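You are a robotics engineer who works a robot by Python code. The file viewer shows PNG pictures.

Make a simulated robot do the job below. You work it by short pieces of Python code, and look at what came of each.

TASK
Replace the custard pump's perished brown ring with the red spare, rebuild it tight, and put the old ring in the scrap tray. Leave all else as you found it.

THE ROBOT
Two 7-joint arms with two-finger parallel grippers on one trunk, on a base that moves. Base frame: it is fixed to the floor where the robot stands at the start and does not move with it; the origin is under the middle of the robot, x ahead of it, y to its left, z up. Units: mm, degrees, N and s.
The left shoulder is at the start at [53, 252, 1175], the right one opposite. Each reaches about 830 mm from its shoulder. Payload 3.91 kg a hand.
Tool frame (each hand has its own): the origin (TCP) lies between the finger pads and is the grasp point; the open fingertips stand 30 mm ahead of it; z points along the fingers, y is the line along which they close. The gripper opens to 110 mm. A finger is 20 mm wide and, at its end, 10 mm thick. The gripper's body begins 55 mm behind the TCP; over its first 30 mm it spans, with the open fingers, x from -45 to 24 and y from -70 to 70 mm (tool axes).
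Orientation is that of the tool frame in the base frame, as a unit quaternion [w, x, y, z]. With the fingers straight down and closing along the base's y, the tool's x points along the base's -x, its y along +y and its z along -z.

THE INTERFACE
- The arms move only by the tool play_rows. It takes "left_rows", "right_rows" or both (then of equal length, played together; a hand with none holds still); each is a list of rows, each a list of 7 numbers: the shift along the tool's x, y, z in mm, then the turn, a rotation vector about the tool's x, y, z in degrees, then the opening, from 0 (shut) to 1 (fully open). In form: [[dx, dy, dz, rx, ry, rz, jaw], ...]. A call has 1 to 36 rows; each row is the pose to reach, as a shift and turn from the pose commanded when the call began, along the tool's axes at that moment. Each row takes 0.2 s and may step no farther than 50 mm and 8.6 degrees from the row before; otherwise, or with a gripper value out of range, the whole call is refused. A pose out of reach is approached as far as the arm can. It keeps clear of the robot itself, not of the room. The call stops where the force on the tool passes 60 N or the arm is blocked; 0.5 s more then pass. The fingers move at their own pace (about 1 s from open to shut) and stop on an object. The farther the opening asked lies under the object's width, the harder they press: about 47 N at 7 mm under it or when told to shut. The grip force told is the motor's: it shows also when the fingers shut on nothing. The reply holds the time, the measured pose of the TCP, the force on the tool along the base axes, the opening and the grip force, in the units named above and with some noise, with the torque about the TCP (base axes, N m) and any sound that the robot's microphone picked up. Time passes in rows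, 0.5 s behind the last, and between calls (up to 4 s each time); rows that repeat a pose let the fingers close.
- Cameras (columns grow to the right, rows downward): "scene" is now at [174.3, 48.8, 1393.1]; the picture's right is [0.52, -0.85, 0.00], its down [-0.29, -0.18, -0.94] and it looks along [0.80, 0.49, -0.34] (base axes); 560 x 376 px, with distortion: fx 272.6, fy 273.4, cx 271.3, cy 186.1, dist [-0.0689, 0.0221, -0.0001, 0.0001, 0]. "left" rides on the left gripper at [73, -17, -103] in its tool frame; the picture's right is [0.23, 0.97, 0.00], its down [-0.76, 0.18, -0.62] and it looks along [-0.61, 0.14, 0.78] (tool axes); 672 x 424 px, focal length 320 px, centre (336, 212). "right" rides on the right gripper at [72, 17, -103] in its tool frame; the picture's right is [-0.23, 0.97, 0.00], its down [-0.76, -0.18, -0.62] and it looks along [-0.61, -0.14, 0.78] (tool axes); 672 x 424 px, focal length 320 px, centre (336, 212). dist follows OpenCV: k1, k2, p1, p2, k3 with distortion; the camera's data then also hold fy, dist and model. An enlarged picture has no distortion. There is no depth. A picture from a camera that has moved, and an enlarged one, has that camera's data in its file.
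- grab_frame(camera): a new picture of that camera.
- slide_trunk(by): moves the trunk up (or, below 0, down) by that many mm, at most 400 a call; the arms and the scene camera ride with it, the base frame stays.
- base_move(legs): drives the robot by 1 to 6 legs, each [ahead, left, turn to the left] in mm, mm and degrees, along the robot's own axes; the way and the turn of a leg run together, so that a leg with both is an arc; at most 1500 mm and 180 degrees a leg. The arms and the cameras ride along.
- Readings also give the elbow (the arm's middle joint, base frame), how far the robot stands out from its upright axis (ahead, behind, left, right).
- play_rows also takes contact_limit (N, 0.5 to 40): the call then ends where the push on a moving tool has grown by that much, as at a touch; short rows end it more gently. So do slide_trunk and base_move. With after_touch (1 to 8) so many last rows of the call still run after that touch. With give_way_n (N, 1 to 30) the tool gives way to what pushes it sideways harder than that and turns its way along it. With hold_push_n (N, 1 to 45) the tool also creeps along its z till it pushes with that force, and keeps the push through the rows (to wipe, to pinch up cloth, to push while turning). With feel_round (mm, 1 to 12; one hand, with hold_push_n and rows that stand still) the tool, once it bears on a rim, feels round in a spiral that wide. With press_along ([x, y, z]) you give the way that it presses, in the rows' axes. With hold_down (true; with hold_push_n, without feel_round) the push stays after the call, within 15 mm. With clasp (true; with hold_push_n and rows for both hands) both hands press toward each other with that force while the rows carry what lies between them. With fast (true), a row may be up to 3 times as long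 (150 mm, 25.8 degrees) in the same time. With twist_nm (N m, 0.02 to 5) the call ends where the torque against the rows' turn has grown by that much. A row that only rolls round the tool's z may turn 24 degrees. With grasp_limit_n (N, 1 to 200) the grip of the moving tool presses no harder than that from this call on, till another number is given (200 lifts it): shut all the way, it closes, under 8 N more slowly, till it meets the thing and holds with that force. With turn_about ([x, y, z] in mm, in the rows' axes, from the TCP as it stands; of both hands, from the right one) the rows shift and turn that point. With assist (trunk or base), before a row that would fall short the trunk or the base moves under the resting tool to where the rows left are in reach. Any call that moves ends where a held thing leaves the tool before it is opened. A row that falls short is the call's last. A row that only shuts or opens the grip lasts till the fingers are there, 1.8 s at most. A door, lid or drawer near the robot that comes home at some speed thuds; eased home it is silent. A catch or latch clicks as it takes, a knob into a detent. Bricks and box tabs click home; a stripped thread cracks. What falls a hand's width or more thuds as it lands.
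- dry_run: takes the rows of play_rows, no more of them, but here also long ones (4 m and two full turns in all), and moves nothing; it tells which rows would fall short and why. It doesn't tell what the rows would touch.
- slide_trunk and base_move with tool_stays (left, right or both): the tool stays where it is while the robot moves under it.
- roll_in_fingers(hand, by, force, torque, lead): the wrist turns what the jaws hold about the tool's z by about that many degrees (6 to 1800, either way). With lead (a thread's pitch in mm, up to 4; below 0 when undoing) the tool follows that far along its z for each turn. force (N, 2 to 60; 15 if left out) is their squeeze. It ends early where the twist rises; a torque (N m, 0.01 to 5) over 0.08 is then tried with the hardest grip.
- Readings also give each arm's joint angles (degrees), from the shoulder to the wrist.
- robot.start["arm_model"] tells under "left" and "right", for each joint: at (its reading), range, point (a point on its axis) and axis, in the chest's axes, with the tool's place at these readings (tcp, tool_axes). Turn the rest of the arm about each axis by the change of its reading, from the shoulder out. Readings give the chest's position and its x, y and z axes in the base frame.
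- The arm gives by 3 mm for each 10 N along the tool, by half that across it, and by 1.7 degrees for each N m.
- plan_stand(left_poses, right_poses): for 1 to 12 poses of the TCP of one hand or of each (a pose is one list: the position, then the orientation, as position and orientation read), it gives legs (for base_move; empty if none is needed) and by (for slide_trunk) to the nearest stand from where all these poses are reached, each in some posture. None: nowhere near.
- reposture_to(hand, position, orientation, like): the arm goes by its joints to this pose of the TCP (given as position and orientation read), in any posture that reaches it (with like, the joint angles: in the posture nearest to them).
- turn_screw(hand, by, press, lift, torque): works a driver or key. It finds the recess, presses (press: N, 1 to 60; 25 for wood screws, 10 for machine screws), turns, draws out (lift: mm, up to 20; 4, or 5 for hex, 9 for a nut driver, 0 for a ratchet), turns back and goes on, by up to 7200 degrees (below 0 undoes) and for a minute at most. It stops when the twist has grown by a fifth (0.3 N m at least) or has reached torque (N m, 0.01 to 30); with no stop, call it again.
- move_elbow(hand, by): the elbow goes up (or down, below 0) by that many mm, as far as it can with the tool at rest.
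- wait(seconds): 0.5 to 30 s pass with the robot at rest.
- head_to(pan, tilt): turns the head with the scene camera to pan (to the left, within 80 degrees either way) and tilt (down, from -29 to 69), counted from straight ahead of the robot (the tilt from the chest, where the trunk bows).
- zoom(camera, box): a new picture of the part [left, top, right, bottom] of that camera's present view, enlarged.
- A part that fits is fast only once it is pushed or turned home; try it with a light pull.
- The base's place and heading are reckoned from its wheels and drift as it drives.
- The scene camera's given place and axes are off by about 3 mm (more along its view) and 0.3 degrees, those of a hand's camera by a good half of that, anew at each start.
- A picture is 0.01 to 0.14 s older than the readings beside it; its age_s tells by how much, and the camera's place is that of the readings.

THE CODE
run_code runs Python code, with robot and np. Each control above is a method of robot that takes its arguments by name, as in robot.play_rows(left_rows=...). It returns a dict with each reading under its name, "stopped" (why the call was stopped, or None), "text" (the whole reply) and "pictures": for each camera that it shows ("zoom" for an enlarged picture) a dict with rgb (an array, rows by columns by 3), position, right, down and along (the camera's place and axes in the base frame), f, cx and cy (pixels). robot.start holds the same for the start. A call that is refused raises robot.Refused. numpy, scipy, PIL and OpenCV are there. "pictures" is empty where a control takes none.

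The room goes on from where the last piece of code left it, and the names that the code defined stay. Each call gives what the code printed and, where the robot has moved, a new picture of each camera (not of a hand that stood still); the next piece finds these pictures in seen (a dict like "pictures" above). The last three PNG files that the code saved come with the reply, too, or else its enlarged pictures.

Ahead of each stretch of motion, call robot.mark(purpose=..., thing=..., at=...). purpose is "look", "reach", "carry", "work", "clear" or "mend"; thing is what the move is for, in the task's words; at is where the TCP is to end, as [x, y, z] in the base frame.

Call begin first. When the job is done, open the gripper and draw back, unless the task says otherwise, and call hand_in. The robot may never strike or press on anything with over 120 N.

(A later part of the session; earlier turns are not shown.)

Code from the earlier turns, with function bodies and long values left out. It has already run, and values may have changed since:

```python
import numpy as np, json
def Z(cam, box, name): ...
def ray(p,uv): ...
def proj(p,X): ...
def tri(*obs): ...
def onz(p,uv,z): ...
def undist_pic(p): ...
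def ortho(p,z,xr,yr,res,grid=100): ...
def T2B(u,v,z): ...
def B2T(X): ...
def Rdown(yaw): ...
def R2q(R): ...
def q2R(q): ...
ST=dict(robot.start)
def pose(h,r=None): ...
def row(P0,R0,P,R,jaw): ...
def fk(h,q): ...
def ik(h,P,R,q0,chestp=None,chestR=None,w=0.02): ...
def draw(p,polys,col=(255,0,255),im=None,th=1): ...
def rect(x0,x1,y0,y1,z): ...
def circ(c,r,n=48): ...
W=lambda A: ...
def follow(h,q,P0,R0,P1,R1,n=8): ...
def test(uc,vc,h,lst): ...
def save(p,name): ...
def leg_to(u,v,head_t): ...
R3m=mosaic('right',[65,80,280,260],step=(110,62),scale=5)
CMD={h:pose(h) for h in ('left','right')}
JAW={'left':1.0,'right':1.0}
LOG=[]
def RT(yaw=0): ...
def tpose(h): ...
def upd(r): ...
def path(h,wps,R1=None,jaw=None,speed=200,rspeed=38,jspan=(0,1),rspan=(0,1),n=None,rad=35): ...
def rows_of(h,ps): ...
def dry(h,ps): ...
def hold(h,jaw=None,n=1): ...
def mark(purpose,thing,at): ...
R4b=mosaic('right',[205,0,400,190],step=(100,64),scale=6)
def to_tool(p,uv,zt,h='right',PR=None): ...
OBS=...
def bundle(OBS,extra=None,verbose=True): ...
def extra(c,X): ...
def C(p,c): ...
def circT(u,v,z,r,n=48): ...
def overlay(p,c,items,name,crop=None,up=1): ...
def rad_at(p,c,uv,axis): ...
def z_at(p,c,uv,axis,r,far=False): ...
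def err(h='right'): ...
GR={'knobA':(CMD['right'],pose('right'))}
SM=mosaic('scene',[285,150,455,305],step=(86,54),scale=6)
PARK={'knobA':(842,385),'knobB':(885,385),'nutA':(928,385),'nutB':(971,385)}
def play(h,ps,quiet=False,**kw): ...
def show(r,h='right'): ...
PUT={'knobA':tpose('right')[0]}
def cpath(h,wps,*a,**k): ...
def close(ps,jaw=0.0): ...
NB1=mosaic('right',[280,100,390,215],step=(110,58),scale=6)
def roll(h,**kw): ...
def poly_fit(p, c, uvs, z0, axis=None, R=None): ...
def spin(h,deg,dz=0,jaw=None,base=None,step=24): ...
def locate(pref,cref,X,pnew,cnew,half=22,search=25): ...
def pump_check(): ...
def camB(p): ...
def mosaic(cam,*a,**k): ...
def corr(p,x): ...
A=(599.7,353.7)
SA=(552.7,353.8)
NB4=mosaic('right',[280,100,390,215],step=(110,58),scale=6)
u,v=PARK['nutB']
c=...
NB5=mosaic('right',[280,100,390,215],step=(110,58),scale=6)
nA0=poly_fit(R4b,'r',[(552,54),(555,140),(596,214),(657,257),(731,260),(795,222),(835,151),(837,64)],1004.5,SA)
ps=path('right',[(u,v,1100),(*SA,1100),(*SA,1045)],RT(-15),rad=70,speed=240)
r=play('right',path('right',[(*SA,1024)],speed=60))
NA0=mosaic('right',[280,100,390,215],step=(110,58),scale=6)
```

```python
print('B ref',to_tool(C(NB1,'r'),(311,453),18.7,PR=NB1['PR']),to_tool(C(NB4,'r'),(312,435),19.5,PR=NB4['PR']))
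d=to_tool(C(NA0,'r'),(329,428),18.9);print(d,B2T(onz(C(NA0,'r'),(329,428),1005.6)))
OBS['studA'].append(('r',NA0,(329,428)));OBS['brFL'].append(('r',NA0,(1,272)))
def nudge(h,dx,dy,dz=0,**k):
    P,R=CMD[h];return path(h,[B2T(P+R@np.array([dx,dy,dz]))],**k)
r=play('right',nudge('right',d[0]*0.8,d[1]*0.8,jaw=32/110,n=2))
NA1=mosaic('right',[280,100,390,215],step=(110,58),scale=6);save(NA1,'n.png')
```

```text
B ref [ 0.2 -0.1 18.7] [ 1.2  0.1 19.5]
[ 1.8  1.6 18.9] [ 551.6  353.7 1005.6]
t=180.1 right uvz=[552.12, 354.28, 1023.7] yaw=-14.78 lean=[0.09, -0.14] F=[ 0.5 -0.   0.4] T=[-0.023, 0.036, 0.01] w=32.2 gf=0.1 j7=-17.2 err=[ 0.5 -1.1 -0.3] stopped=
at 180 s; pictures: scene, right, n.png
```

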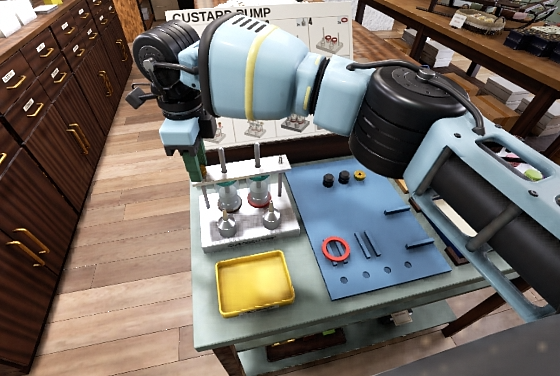

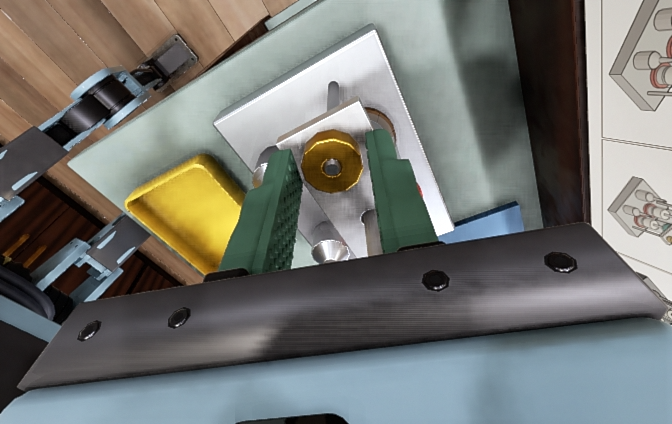

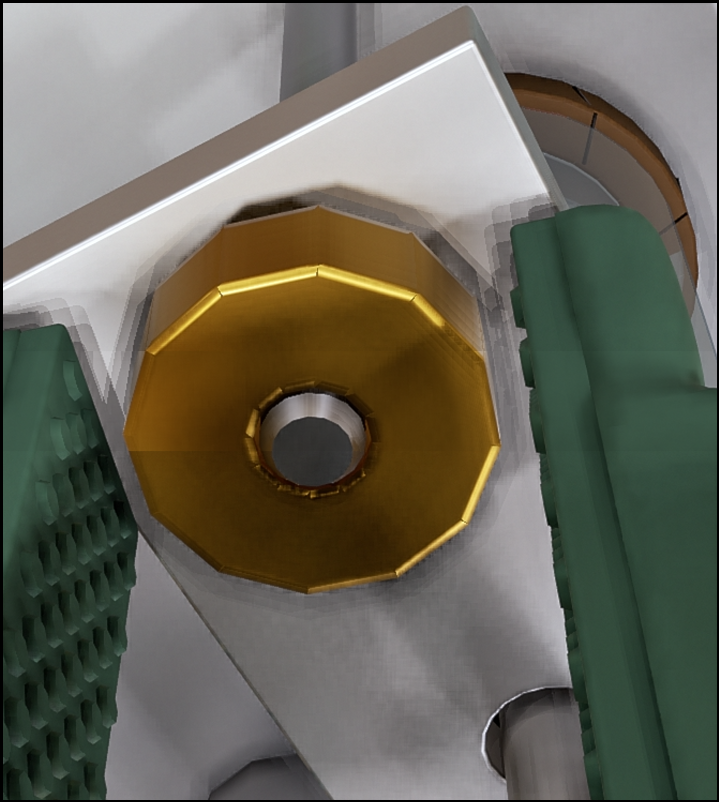

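```python
mark('work','left brass nut',(*SA,1034))
tot=0
for i in range(3):
    r=roll('right',by=-1800,force=20,torque=0.5,lead=-1.25);tot+=r['fingers rolled']
    if r['stopped']: break
print(tot)
NA2=mosaic('right',[280,100,390,215],step=(110,58),scale=6);save(NA2,'n.png')
```

```text
t=251.8 right uvz=[552.57, 354.49, 1026.0] yaw=114.71 lean=[-0.03, -0.41] F=[-0.2 -0.3  0.2] T=[-0.002, 0.041, 0.0] w=41.8 gf=0.1 j7=-146.9 err=[0. 0. 0.] stopped=
    left_mean force : [0.17, -0.12, -0.05]
    right_mean force : [-0.02, -0.05, -0.11]
    fingers rolled : -1030.0
    strokes : 7
t=293.2 right uvz=[551.86, 354.03, 1032.5] yaw=114.81 lean=[0.48, 0.06] F=[ 0.8 -0.6 -0.6] T=[0.006, -0.022, 0.0] w=26.5 gf=17.0 j7=-146.6 err=[0. 0. 0.] stopped=it has come off its thread and is still held
    fingers rolled : -540.0
    strokes : 4
-1570.0
at 293 s; pictures: scene, right, n.png
```

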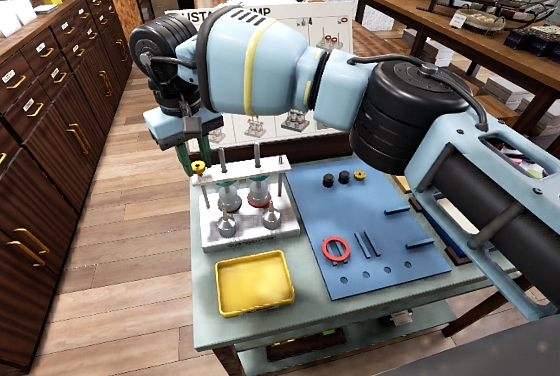

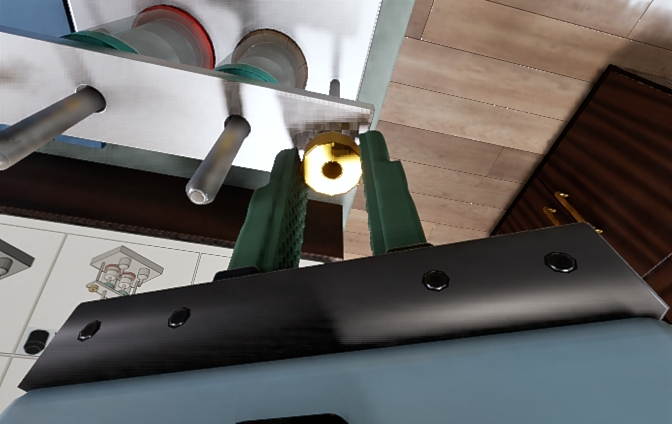

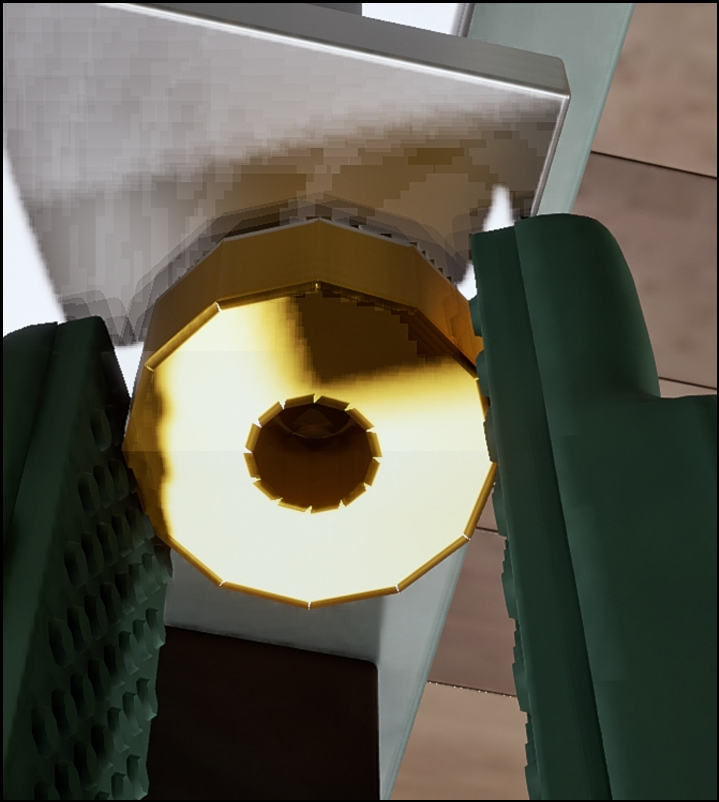

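```python
GR['nutA']=(CMD['right'],pose('right'))
JAW['right']=0.0
u,v=PARK['nutA']
mark('carry','left brass nut',(u,v,904))
c=B2T(CMD['right'][0])
r=play('right',path('right',[(c[0],c[1],1052)],n=4),grasp_limit_n=25)
if abs(r['right_contact_force'][2])<3 and r['right_grip_width']>24:
    ps=path('right',[(c[0],c[1],1105),(740,365,1105),(u,v,1040),(u,v,911)],RT(0),rad=60,speed=235,rspan=(0.15,0.9))
    print(len(ps),dry('right',ps))
    r=play('right',ps)
    c=B2T(CMD['right'][0])
    r=play('right',path('right',[(c[0],c[1],897)],n=5),contact_limit=3)
    PUT['nutA']=tpose('right')[0]
NA3=mosaic('right',[280,100,390,215],step=(110,58),scale=6);save(NA3,'n.png')
S8=mosaic('scene',[185,130,300,255],step=(58,42),scale=10);save(S8,'s8.png')
```

```text
t=294.3 right uvz=[552.14, 352.95, 1052.4] yaw=114.81 lean=[0.48, 0.06] F=[-0.1  0.4 -1.1] T=[0.02, -0.004, 0.01] w=26.2 gf=22.5 j7=-147.1 err=[ 0.3 -1.1  0.4] stopped=
26 every row is in reach
t=299.9 right uvz=[970.97, 383.65, 911.5] yaw=0.13 lean=[0.11, -0.01] F=[ 0.6  0.2 -1. ] T=[0.012, 0.008, 0.01] w=26.2 gf=22.4 j7=-69.1 err=[-0.  -1.4  0.5] stopped=
t=301.4 right uvz=[969.87, 385.21, 902.2] yaw=0.13 lean=[0.11, -0.01] F=[-0.8 -0.5  0.4] T=[0.0, 0.0, -0.02] w=26.2 gf=23.2 j7=-69.3 err=[-1.1  0.2  0. ] stopped=stopped in row 5 (right hand): the force on the tool changed by as much as was asked; the
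at 301 s; pictures: scene, right, n.png, s8.png
```

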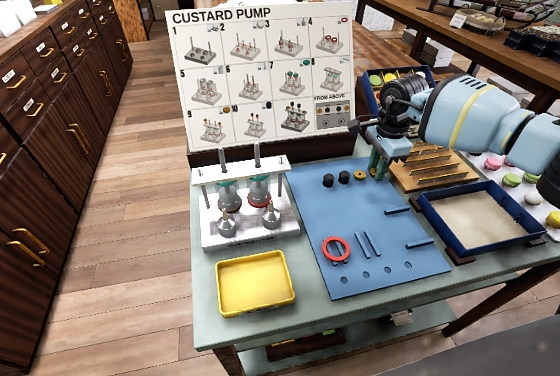

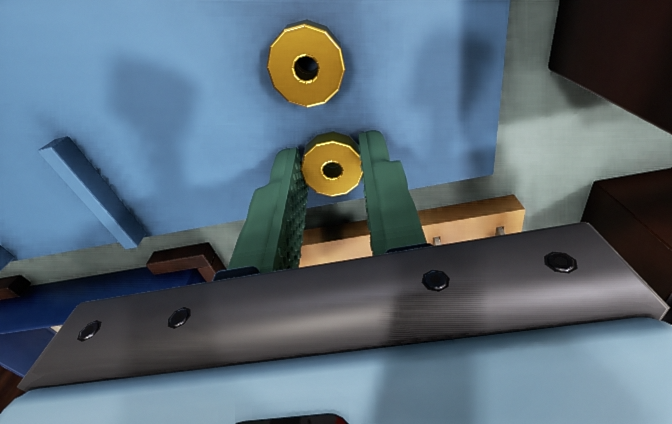

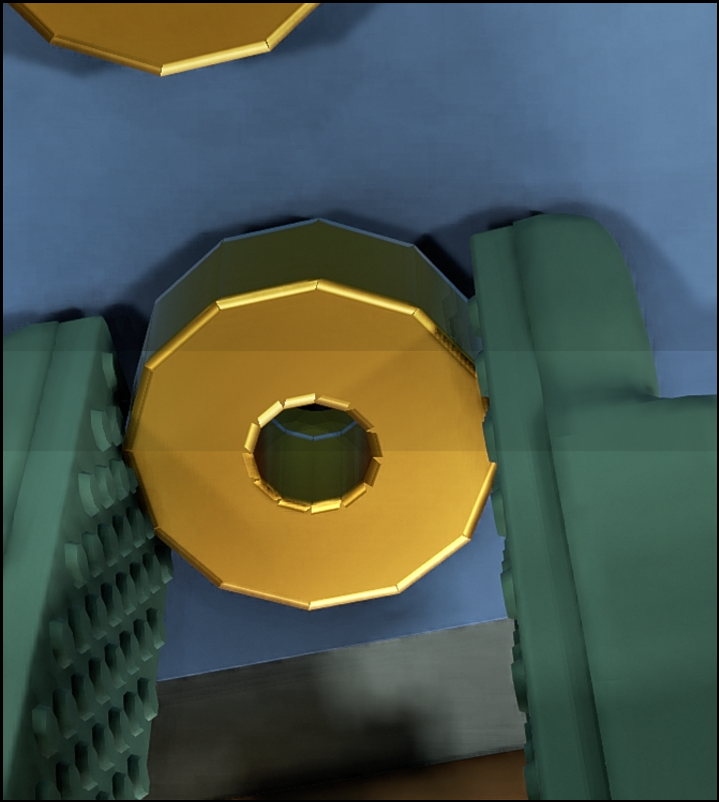

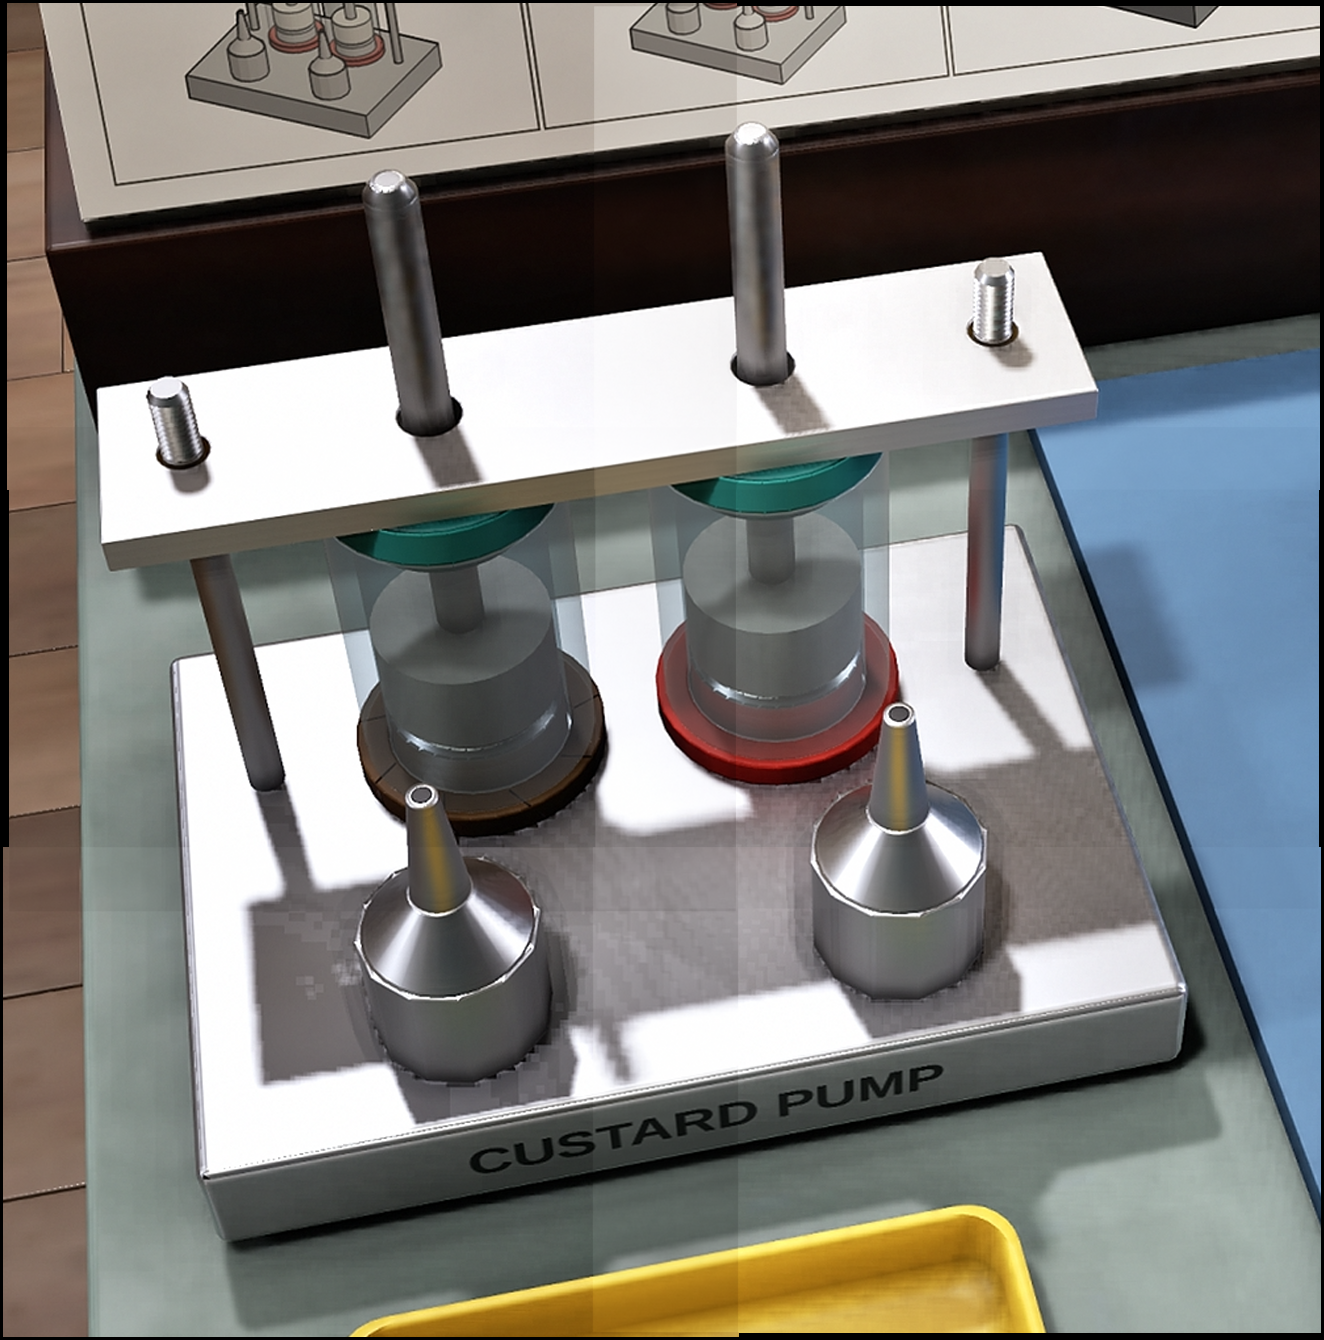

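```python
mark('clear','left brass nut',(u,v,960))
r=play('right',hold('right',38/110))
BR=(632.5,353.8)
mark('reach','bridge plate',(*BR,1008.5))
ps=path('right',[(u,v,1010),(760,360,1098),(*BR,1098),(*BR,1032)],RT(0),jaw=58/110,jspan=(0.3,0.7),rad=50,speed=235)
r=play('right',ps)
B0=mosaic('right',[225,0,450,260],step=(115,88),scale=4);save(B0,'b0.png')
```

```text
t=301.9 right uvz=[972.19, 383.6, 903.0] yaw=0.13 lean=[0.01, 0.11] F=[ 0.3  0.4 -0.3] T=[-0.012, -0.008, -0.03] w=38.6 gf=0.0 j7=-69.4 err=[ 1.2 -1.4  0.8] stopped=
    left_mean force : [0.03, 0.11, 0.24]
    right_mean force : [0.04, -0.18, -0.09]
t=305.4 right uvz=[635.08, 354.32, 1032.1] yaw=-0.21 lean=[-0.11, 0.01] F=[0.6 0.2 0.7] T=[0.012, 0.008, -0.01] w=57.5 gf=0.0 j7=-31.8 err=[2.6 0.5 0.1] stopped=
at 305 s; pictures: scene, right, b0.png
```

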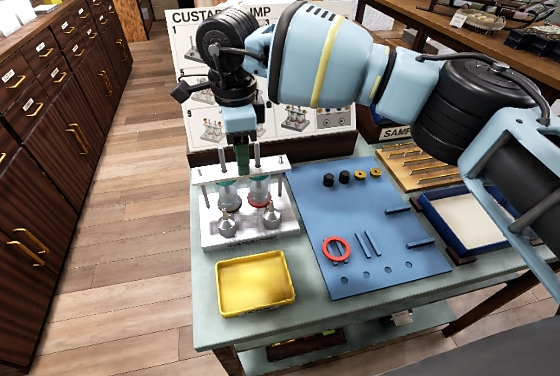

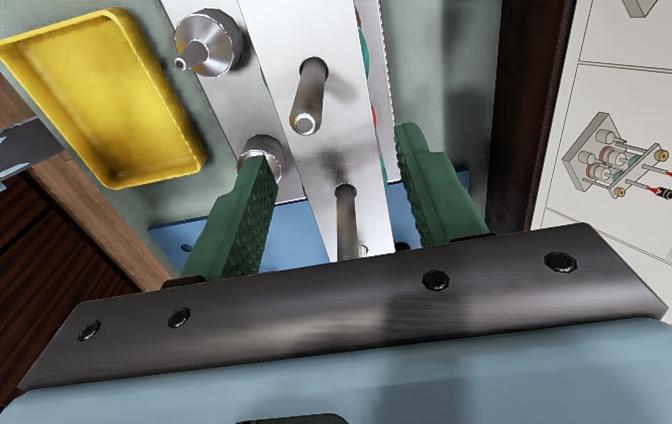

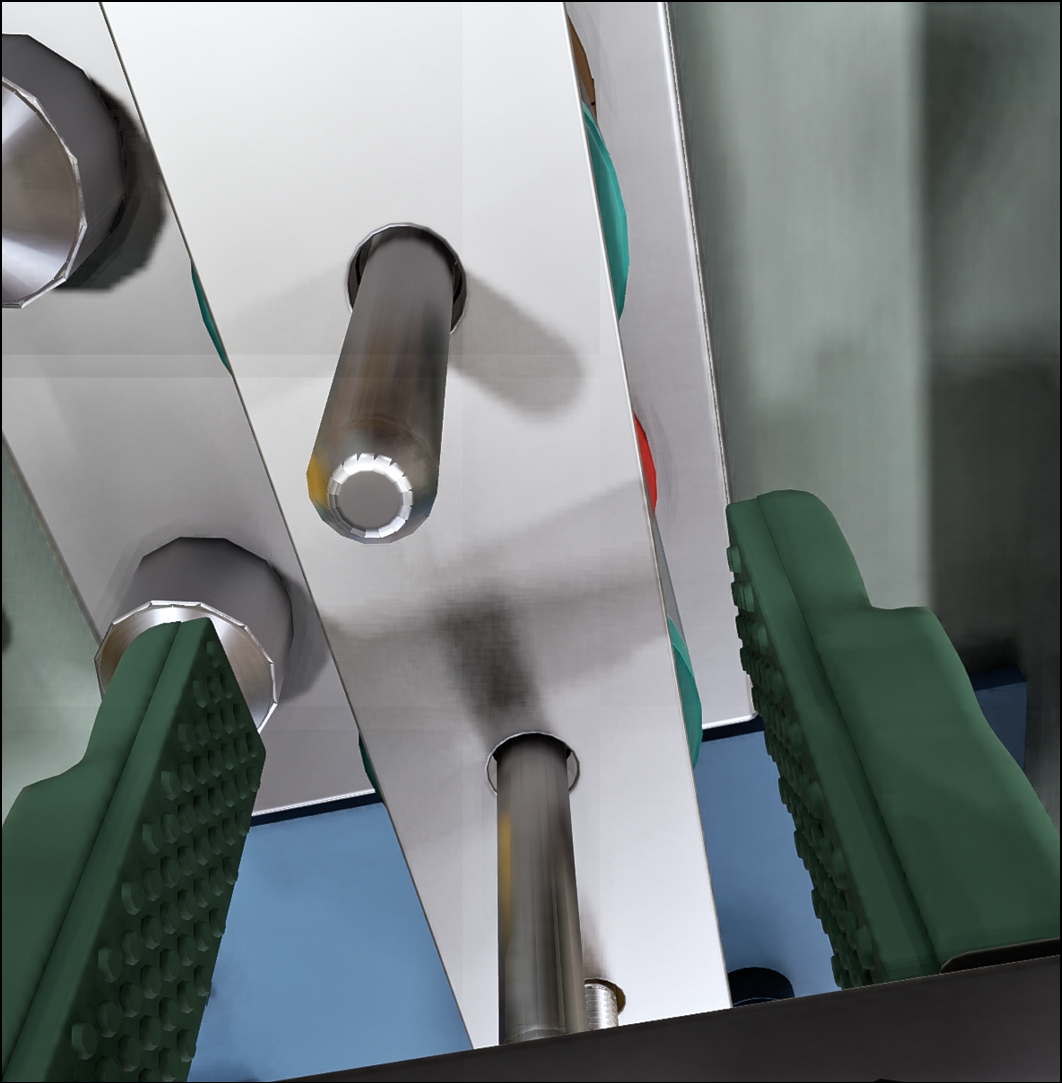

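```python
q=C(B0,'r')
for n,uv,z in [('holeA',(407,286),989.4),('holeB',(532,769),989.4),('rodA',(370,499),1045.5),('edge f1',(102,4),989.4),('edge f2',(472,1047),989.4),('edge b1',(564,4),989.4),('edge b2',(731,1006),989.4)]:
    print(n,B2T(onz(q,uv,z)),to_tool(q,uv,1032-z))
print(ST['right_joint angles'],ST['chest position'])
def fk_world(r,h='right'):
    p,R,_=fk(h,r[h+'_joint angles']);Rc=np.array(r['chest axes']).T
    return B2T(Rc@p+r['chest position'])
for l in LOG[-22:]: print(l['time_s'],B2T(l['right_position']),fk_world(l)-B2T(l['right_position']),B2T(l['chest position']))
```

```text
holeA [599.3 354.8 989.4] [35.7  0.3 42.6]
holeB [664.4 354.3 989.4] [-29.4   0.1  42.6]
rodA [ 599.2  355.  1045.5] [ 35.9   0.5 -13.5]
edge f1 [568.1 333.5 989.4] [ 66.8 -21.1  42.6]
edge f2 [717.1 332.7 989.4] [-82.3 -21.4  42.6]
edge b1 [578.3 376.3 989.4] [56.8 21.7 42.6]
edge b2 [717.5 375.7 989.4] [-82.5  21.6  42.6]
[115.1, 13.4, -84.6, 70.3, -90.1, 96.2, -31.8] [610.8, -64.5, 1181.1]
41.3 [ 710.   353.8 1022.9] [ 1.  -0.5 -0. ] [ 584.8 -188.5 1184.3]
42.4 [ 712.9  353.4 1024.3] [-0.5  0.  -0.2] [ 584.8 -188.  1184.3]
43.5 [ 712.9  353.4 1024.3] [ 0.1  1.4 -0.1] [ 585.2 -186.7 1184.6]
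44.7 [ 709.6  353.1 1024.3] [0.9 1.5 0.1] [ 585.2 -187.2 1184.7]
78.1 [ 713.4  353.2 1025. ] [-0.5  1.3  1.1] [ 585.2 -187.2 1184.7]
78.7 [ 712.7  353.7 1026.1] [-0.7 -2.5 -1.1] [ 585.3 -189.3 1183.7]
150.4 [ 712.5  354.  1028.6] [ 0.7 -1.3  0. ] [ 585.3 -189.2 1183.7]
166.5 [ 712.9  353.8 1034.7] [-0.3 -1.5 -0.1] [ 585.3 -189.  1183.7]
167.8 [ 713.7  354.5 1050.7] [-0.1 -1.5  0.6] [ 585.3 -189.2 1183.7]
172.6 [927.3 386.4 914.9] [ 0.3 -1.5 -2. ] [ 585.3 -189.3 1184.2]
174.0 [927.7 385.6 905. ] [ 0.3 -1.6 -0.4] [ 585.2 -189.5 1184.1]
174.6 [927.5 385.2 905.8] [ 0.1 -0.3 -1.3] [ 585.2 -189.4 1184.2]
178.6 [ 552.3  352.9 1045.2] [-0.4 -1.   0.5] [ 585.6 -188.7 1183.8]
179.5 [ 552.9  351.8 1024.5] [ 1.2 -0.1  0.9] [ 585.6 -188.7 1183.8]
180.1 [ 552.1  354.3 1023.7] [ 1.  -0.7  1.5] [ 585.6 -188.7 1183.8]
251.8 [ 552.6  354.5 1026. ] [ 0.5 -1.3  1. ] [ 585.6 -188.7 1183.8]
293.2 [ 551.9  354.  1032.5] [ 0.5 -1.8  0.9] [ 585.6 -188.6 1183.8]
294.3 [ 552.1  352.9 1052.4] [ 1.7 -0.1  0.6] [ 585.6 -188.6 1183.8]
299.9 [971.  383.6 911.5] [ 0.2 -0.2  0.6] [ 585.7 -188.7 1183.7]
301.4 [969.9 385.2 902.2] [ 1.4 -1.7  1.2] [ 585.6 -188.7 1183.6]
301.9 [972.2 383.6 903. ] [-0.2 -0.1  0.2] [ 585.6 -188.6 1183.7]
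305.4 [ 635.1  354.3 1032.1] [-0.7 -0.8 -0.2] [ 584.7 -188.  1181.1]
at 305 s; pictures: none, as the robot has not moved
```

```python
r=play('right',close(path('right',[(BR[0]-1.2,354.0,1008.5)],speed=60,jaw=52/110)),grasp_limit_n=40)
GR['bridge']=(CMD['right'],pose('right'))
B1=mosaic('right',[225,0,450,260],step=(115,88),scale=4)
if 40<r['right_grip_width']<47:
    mark('carry','bridge plate',(*BR,1090))
    c=B2T(CMD['right'][0])
    r=play('right',path('right',[(c[0],c[1],1090)],n=17),contact_limit=10)
B2=mosaic('right',[225,0,450,260],step=(115,88),scale=4)
save(B1,'b1.png');save(B2,'b2.png')
S9=mosaic('scene',[180,100,300,225],step=(62,42),scale=8);save(S9,'s9.png')
```

```text
t=307.5 right uvz=[632.72, 354.3, 1009.5] yaw=-0.21 lean=[-0.01, -0.11] F=[-0.4  0.1  0.4] T=[-0.022, -0.006, 0.02] w=43.1 gf=36.6 j7=-31.5 err=[1.4 0.3 1. ] stopped=
t=312.5 right uvz=[631.49, 354.76, 1089.4] yaw=-0.21 lean=[-0.01, -0.11] F=[-0.3  0.5 -1.6] T=[-0.01, 0.002, 0.04] w=43.1 gf=36.7 j7=-32.6 err=[ 0.2  0.8 -0.6] stopped=
at 313 s; pictures: scene, right, b1.png, b2.png, s9.png
```

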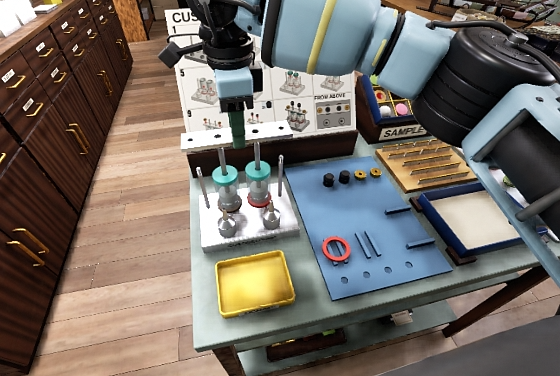

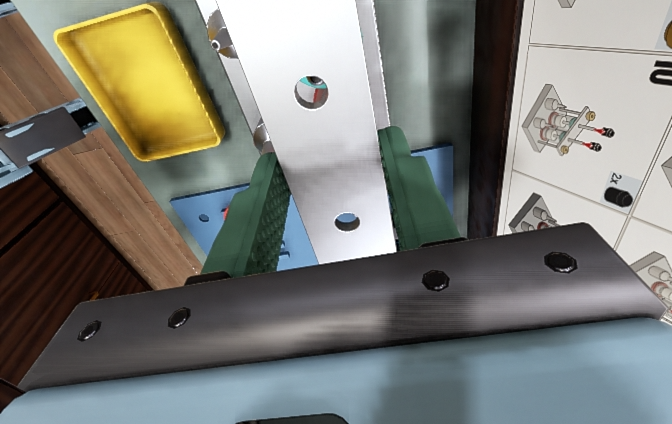

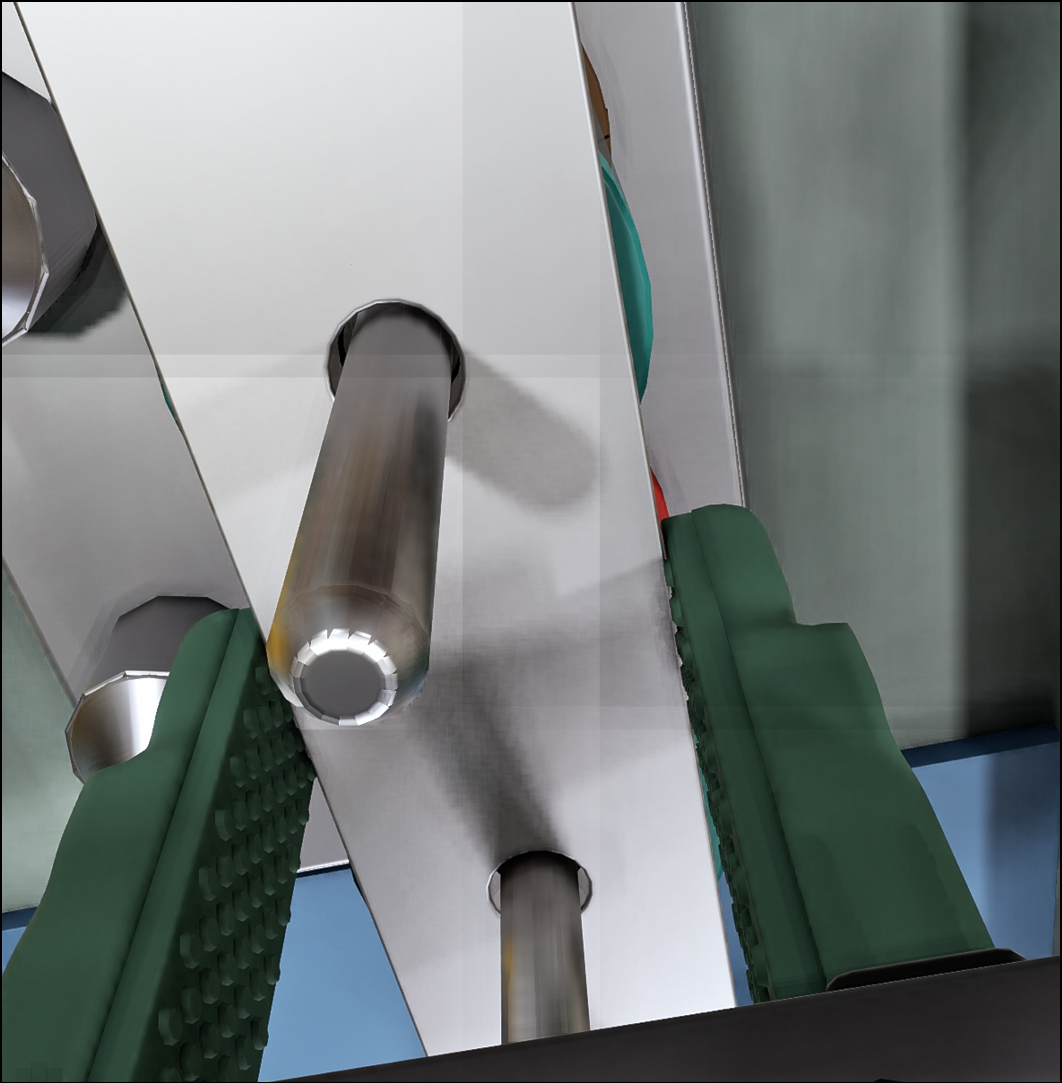

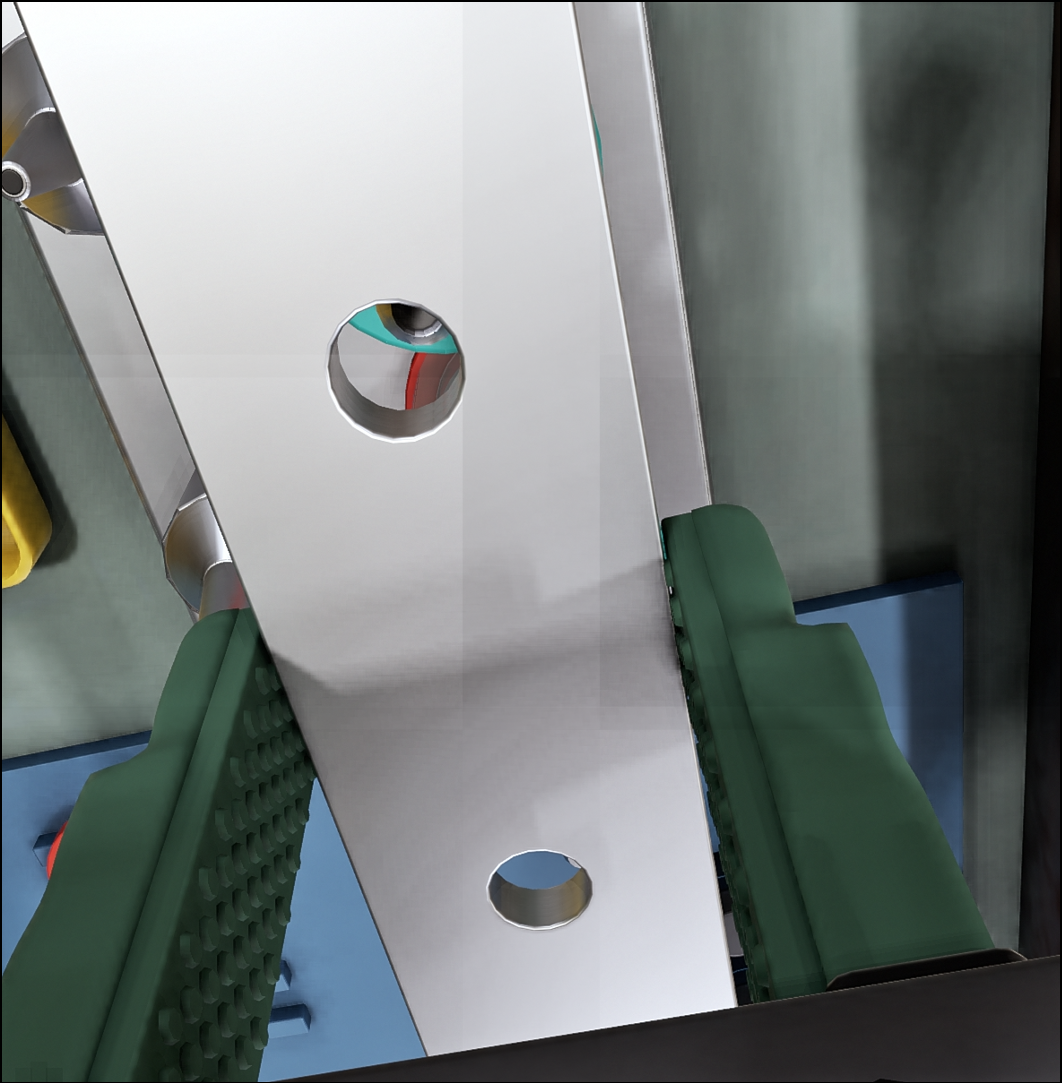

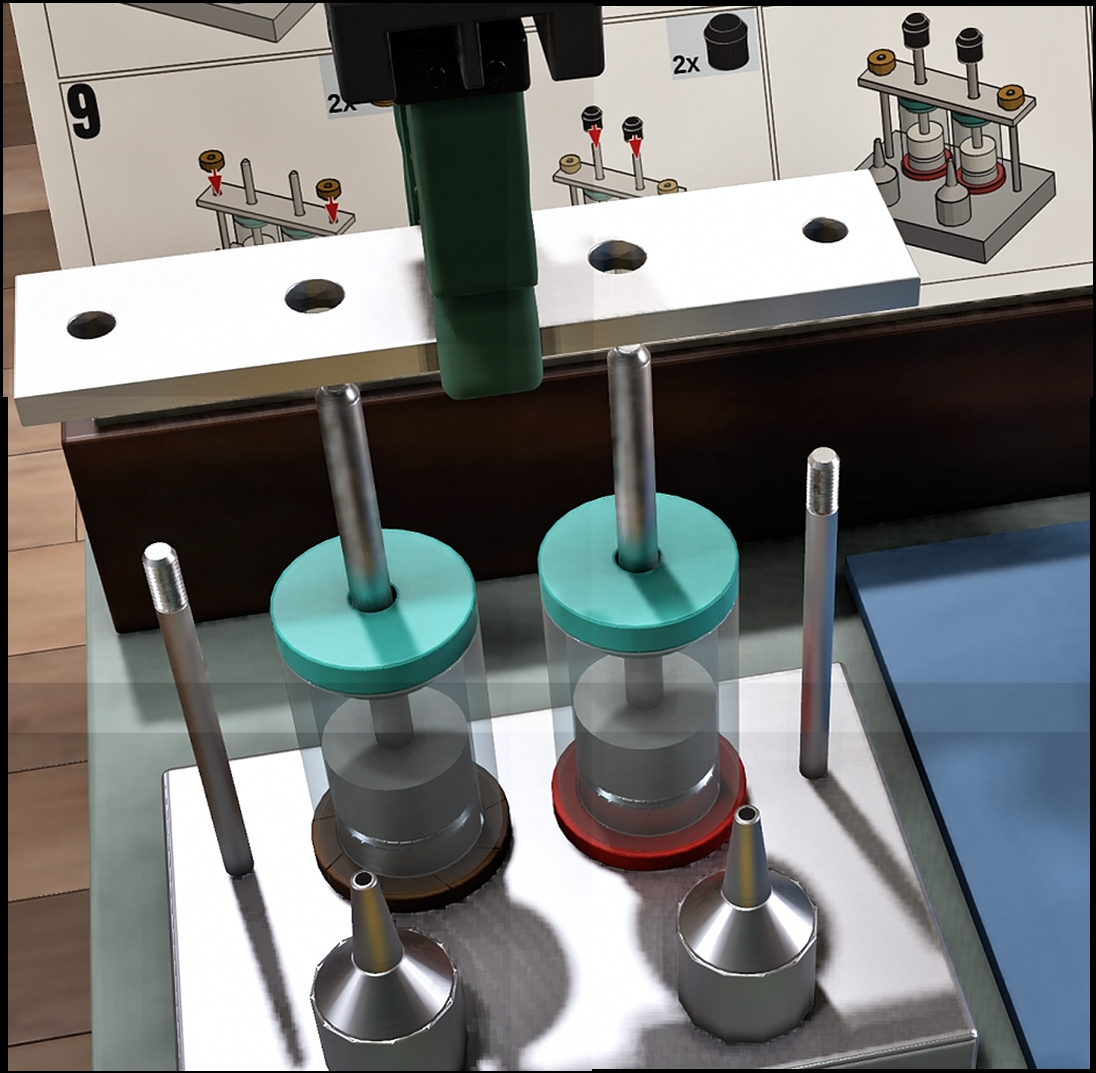

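```python
for n,p,c,uv,z in [('a1',R3m,'r',(132,380),880),('a2',R3m,'r',(297,350),880),('b1',R3m,'r',(292,587),880),('b2',R3m,'r',(440,560),880),('b',SM,'s',(612,385),880),('b',SM,'s',(767,360),880),('a',SM,'s',(750,595),880),('a',SM,'s',(920,563),880),('box',SM,'s',(838,282),910),('box',SM,'s',(1128,630),910),('block',SM,'s',(990,630),866),('spare',SM,'s',(310,611),884),('spare',R3m,'r',(720,337),884)]:
    print(n,B2T(onz(C(p,c),uv,z)))
PARK['bridge']=(961,223)
u,v=PARK['bridge']
mark('carry','bridge plate',(u,v,907))
c=B2T(CMD['right'][0])
ps=path('right',[(780,300,1095),(u,v,1030),(u,v,918)],RT(90),rad=70,speed=200,rspan=(0.05,0.8))
print(len(ps),dry('right',ps))
for P,R,j in ps: print(B2T(P),B2T(P+R@[96,0,27]),B2T(P+R@[-96,0,27]))
```

```text
a1 [997.2 174.3 880. ]
a2 [934.1 176.1 880. ]
b1 [997.1 264.9 880. ]
b2 [934.8 265.4 880. ]
b [936.9 268.6 880. ]
b [999.9 266.8 880. ]
a [935.5 177.4 880. ]
a [998.6 175.9 880. ]
box [1021.2  274.2  910. ]
box [1019.5  126.5  910. ]
block [1016.6  154.2  866. ]
spare [789.3 201.7 884. ]
spare [787.6 200.4 884. ]
20 every row is in reach
[ 633.9  353.1 1090.1] [ 537.9  353.1 1063.1] [ 729.9  353.1 1063.1]
[ 641.6  350.3 1090.3] [ 545.6  348.2 1063.3] [ 737.5  352.4 1063.3]
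[ 654.4  345.6 1090.8] [ 558.7  337.3 1063.8] [ 750.   354.  1063.8]
[ 672.3  339.1 1091.4] [ 578.2  320.4 1064.4] [ 766.5  357.8 1064.4]
[ 695.4  330.7 1092.2] [ 604.5  299.9 1065.2] [ 786.3  361.6 1065.2]
[ 723.6  320.5 1093. ] [ 637.5  278.  1066. ] [ 809.7  362.9 1066. ]
[ 754.3  309.  1091.8] [ 674.5  255.6 1064.8] [ 834.1  362.3 1064.8]
[ 784.6  297.2 1088. ] [ 712.4  233.9 1061. ] [ 856.8  360.5 1061. ]
[ 814.3  285.2 1081.4] [ 751.   213.  1054.4] [ 877.6  357.4 1054.4]
[ 843.3  273.1 1072.3] [ 790.   193.2 1045.3] [ 896.7  352.9 1045.3]
[ 872.   260.9 1062. ] [ 829.5  174.8 1035. ] [ 914.4  347.  1035. ]
[ 900.6  248.7 1051.7] [ 869.7  157.8 1024.7] [ 931.4  339.6 1024.7]
[ 927.5  237.3 1037.2] [ 908.8  143.1 1010.2] [ 946.2  331.4 1010.2]
[ 948.2  228.4 1013.8] [939.9 132.8 986.8] [956.6 324.1 986.8]
[958.5 224.1 986.1] [956.4 128.1 959.1] [960.6 320.  959.1]
[960.9 223.  961.7] [960.9 127.  934.7] [960.9 319.  934.7]
[961.  223.  942.6] [961.  127.  915.6] [961.  319.  915.6]
[961.  223.  928.9] [961.  127.  901.9] [961.  319.  901.9]
[961.  223.  920.7] [961.  127.  893.7] [961.  319.  893.7]
[961. 223. 918.] [961. 127. 891.] [961. 319. 891.]
at 313 s; pictures: scene
```

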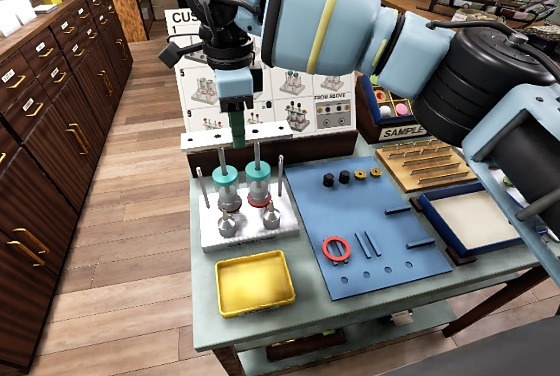

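```python
r=play('right',ps)
c=B2T(CMD['right'][0])
r=play('right',path('right',[(c[0],c[1],901)],n=6),contact_limit=4)
PUT['bridge']=tpose('right')[0]
S10=mosaic('scene',[355,170,450,280],step=(96,56),scale=6);save(S10,'s10.png')
```

```text
t=316.8 right uvz=[960.8, 223.44, 918.3] yaw=90.06 lean=[-0.11, -0.23] F=[-0.2  0.2 -1.9] T=[-0.02, -0.047, 0.01] w=43.1 gf=37.1 j7=-139.0 err=[-0.2  0.4  0.3] stopped=
t=318.4 right uvz=[961.11, 223.48, 908.2] yaw=89.97 lean=[-0.18, -0.14] F=[-0.4 -0.5  0.8] T=[-0.009, -0.09, -0.02] w=43.1 gf=36.8 j7=-139.0 err=[0.1 0.5 0. ] stopped=stopped in row 5 (right hand): the force on the tool changed by as much as was asked; the
at 318 s; pictures: scene, right, s10.png
```

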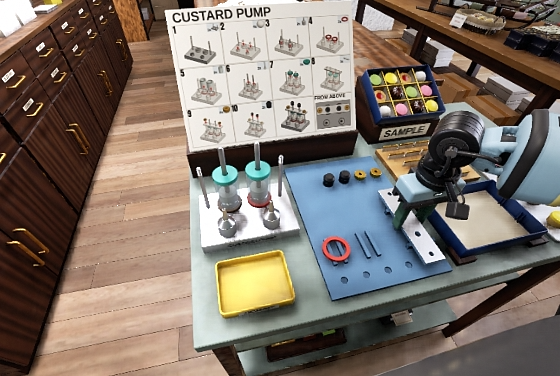

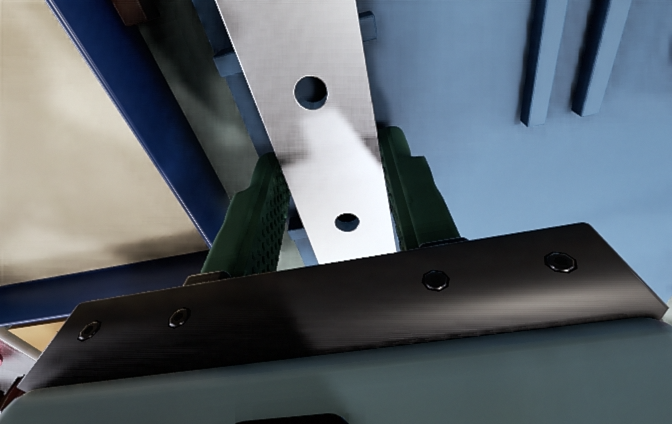

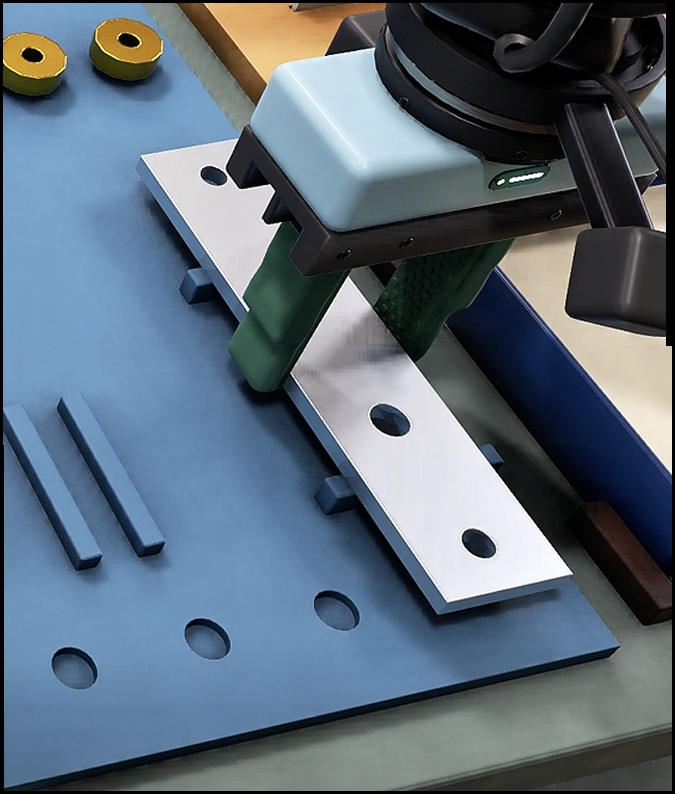

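```python
mark('clear','bridge plate',(u,v,960))
r=play('right',hold('right',54/110))
mark('reach','left piston rod',(*A,1052))
ps=path('right',[(u,v,1010),(760,300,1098),(*A,1098),(*A,1076)],RT(0),jaw=28/110,jspan=(0.35,0.8),rspan=(0.2,0.85),rad=55,speed=230)
print(len(ps),dry('right',ps))
r=play('right',ps)
P1=mosaic('right',[250,0,420,230],step=(86,78),scale=5);save(P1,'p1.png')
```

```text
t=319.0 right uvz=[960.68, 223.37, 909.9] yaw=89.97 lean=[-0.18, -0.14] F=[ 0.3 -0.1  0.5] T=[-0.01, 0.002, -0.01] w=54.2 gf=0.2 j7=-138.9 err=[-0.3  0.4  1.7] stopped=
    left_mean force : [-0.03, 0.19, 0.15]
    right_mean force : [-0.32, -0.03, 0.03]
23 every row is in reach
t=324.1 right uvz=[599.86, 352.99, 1076.0] yaw=0.13 lean=[0.37, 0.19] F=[ 0.3 -0.3 -0.1] T=[0.026, 0.025, -0.03] w=28.2 gf=0.1 j7=-32.1 err=[ 0.2 -0.7  0. ] stopped=
at 324 s; pictures: scene, right, p1.png
```

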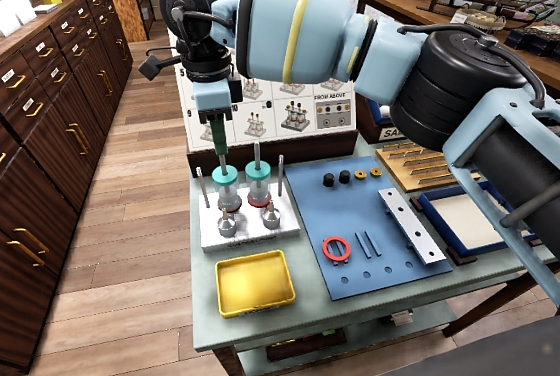

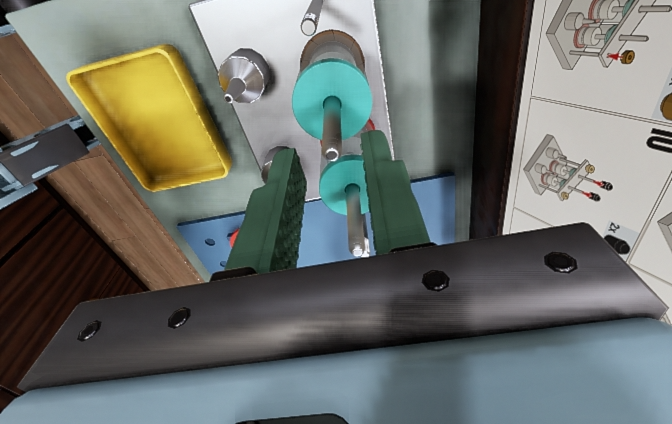

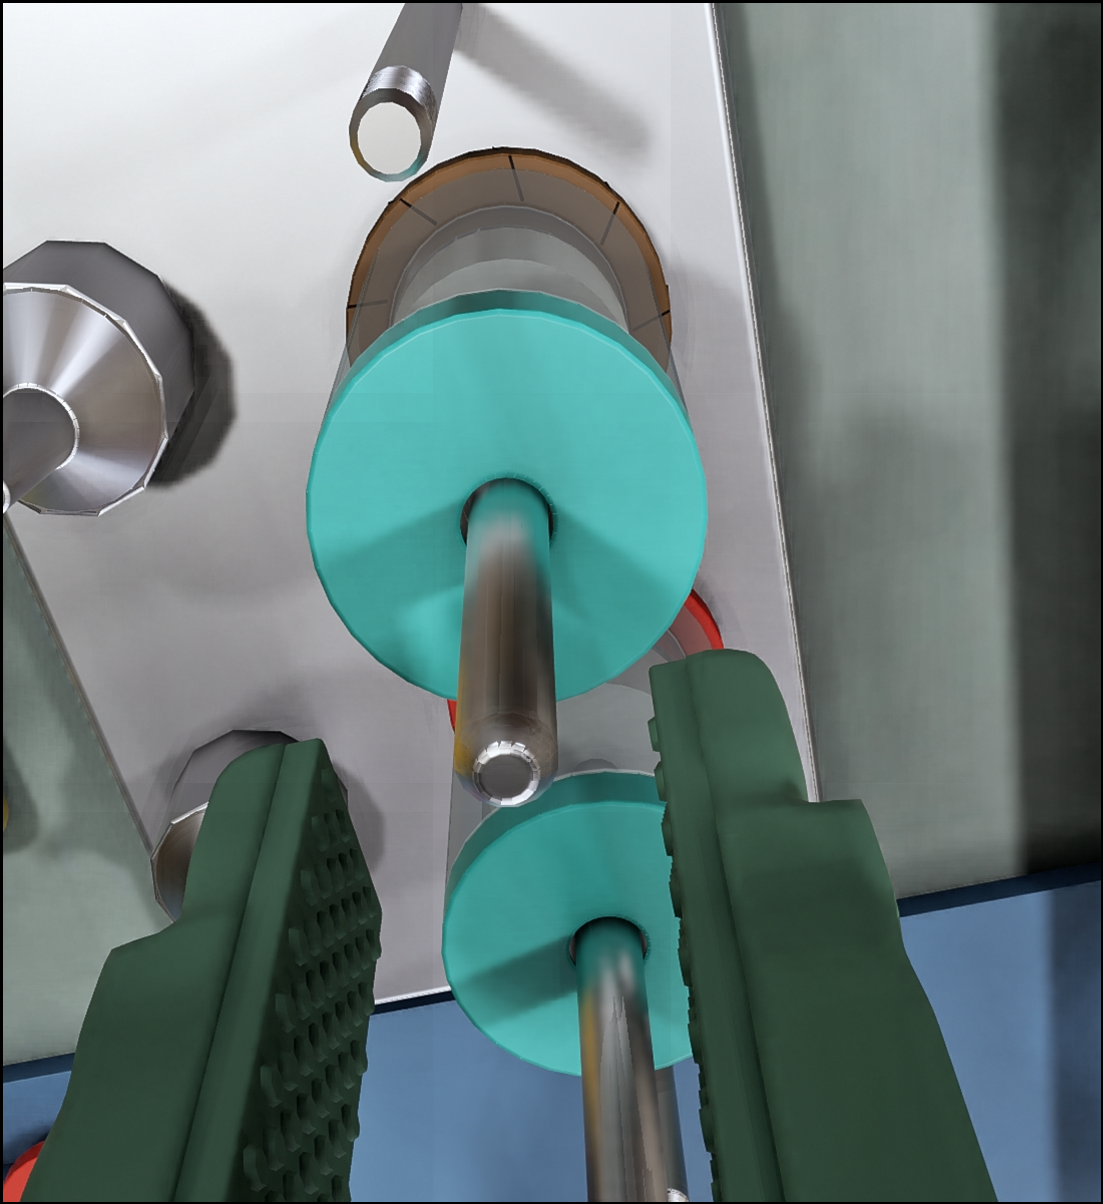

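```python
q=C(P1,'r');print(B2T(onz(q,(506,776),1045.5)),B2T(onz(q,(508,519),982.5)),B2T(onz(q,(388,139),1005.6)))
r=play('right',close(path('right',[(*A,1046)],RT(0),speed=70,jaw=20/110)),grasp_limit_n=40)
GR['piston']=(CMD['right'],pose('right'))
P2=mosaic('right',[250,0,420,230],step=(86,78),scale=5)
if 7<r['right_grip_width']<12:
    mark('carry','left piston with its cap',(*A,1125))
    c=B2T(CMD['right'][0])
    r=play('right',path('right',[(c[0],c[1],1092)],n=10),contact_limit=14)
P3=mosaic('right',[250,0,420,230],step=(86,78),scale=5)
save(P2,'p2.png');save(P3,'p3.png')
S11=mosaic('scene',[180,110,300,235],step=(62,42),scale=8);save(S11,'s11.png')
```

```text
[ 598.9  353.1 1045.5] [597.9 353.4 982.5] [ 551.7  352.9 1005.6]
t=326.0 right uvz=[601.04, 352.74, 1047.0] yaw=0.13 lean=[0.37, 0.19] F=[ 1.   1.  -0.3] T=[0.015, -0.024, -0.02] w=9.0 gf=40.8 j7=-31.3 err=[ 1.3 -1.   1. ] stopped=
t=328.6 right uvz=[600.05, 351.93, 1091.2] yaw=0.13 lean=[-0.24, -0.09] F=[ 0.5 -0.5 -0.9] T=[0.045, -0.03, 0.02] w=9.0 gf=40.6 j7=-32.2 err=[ 0.3 -1.8 -0.8] stopped=
at 329 s; pictures: scene, right, p2.png, p3.png, s11.png
```

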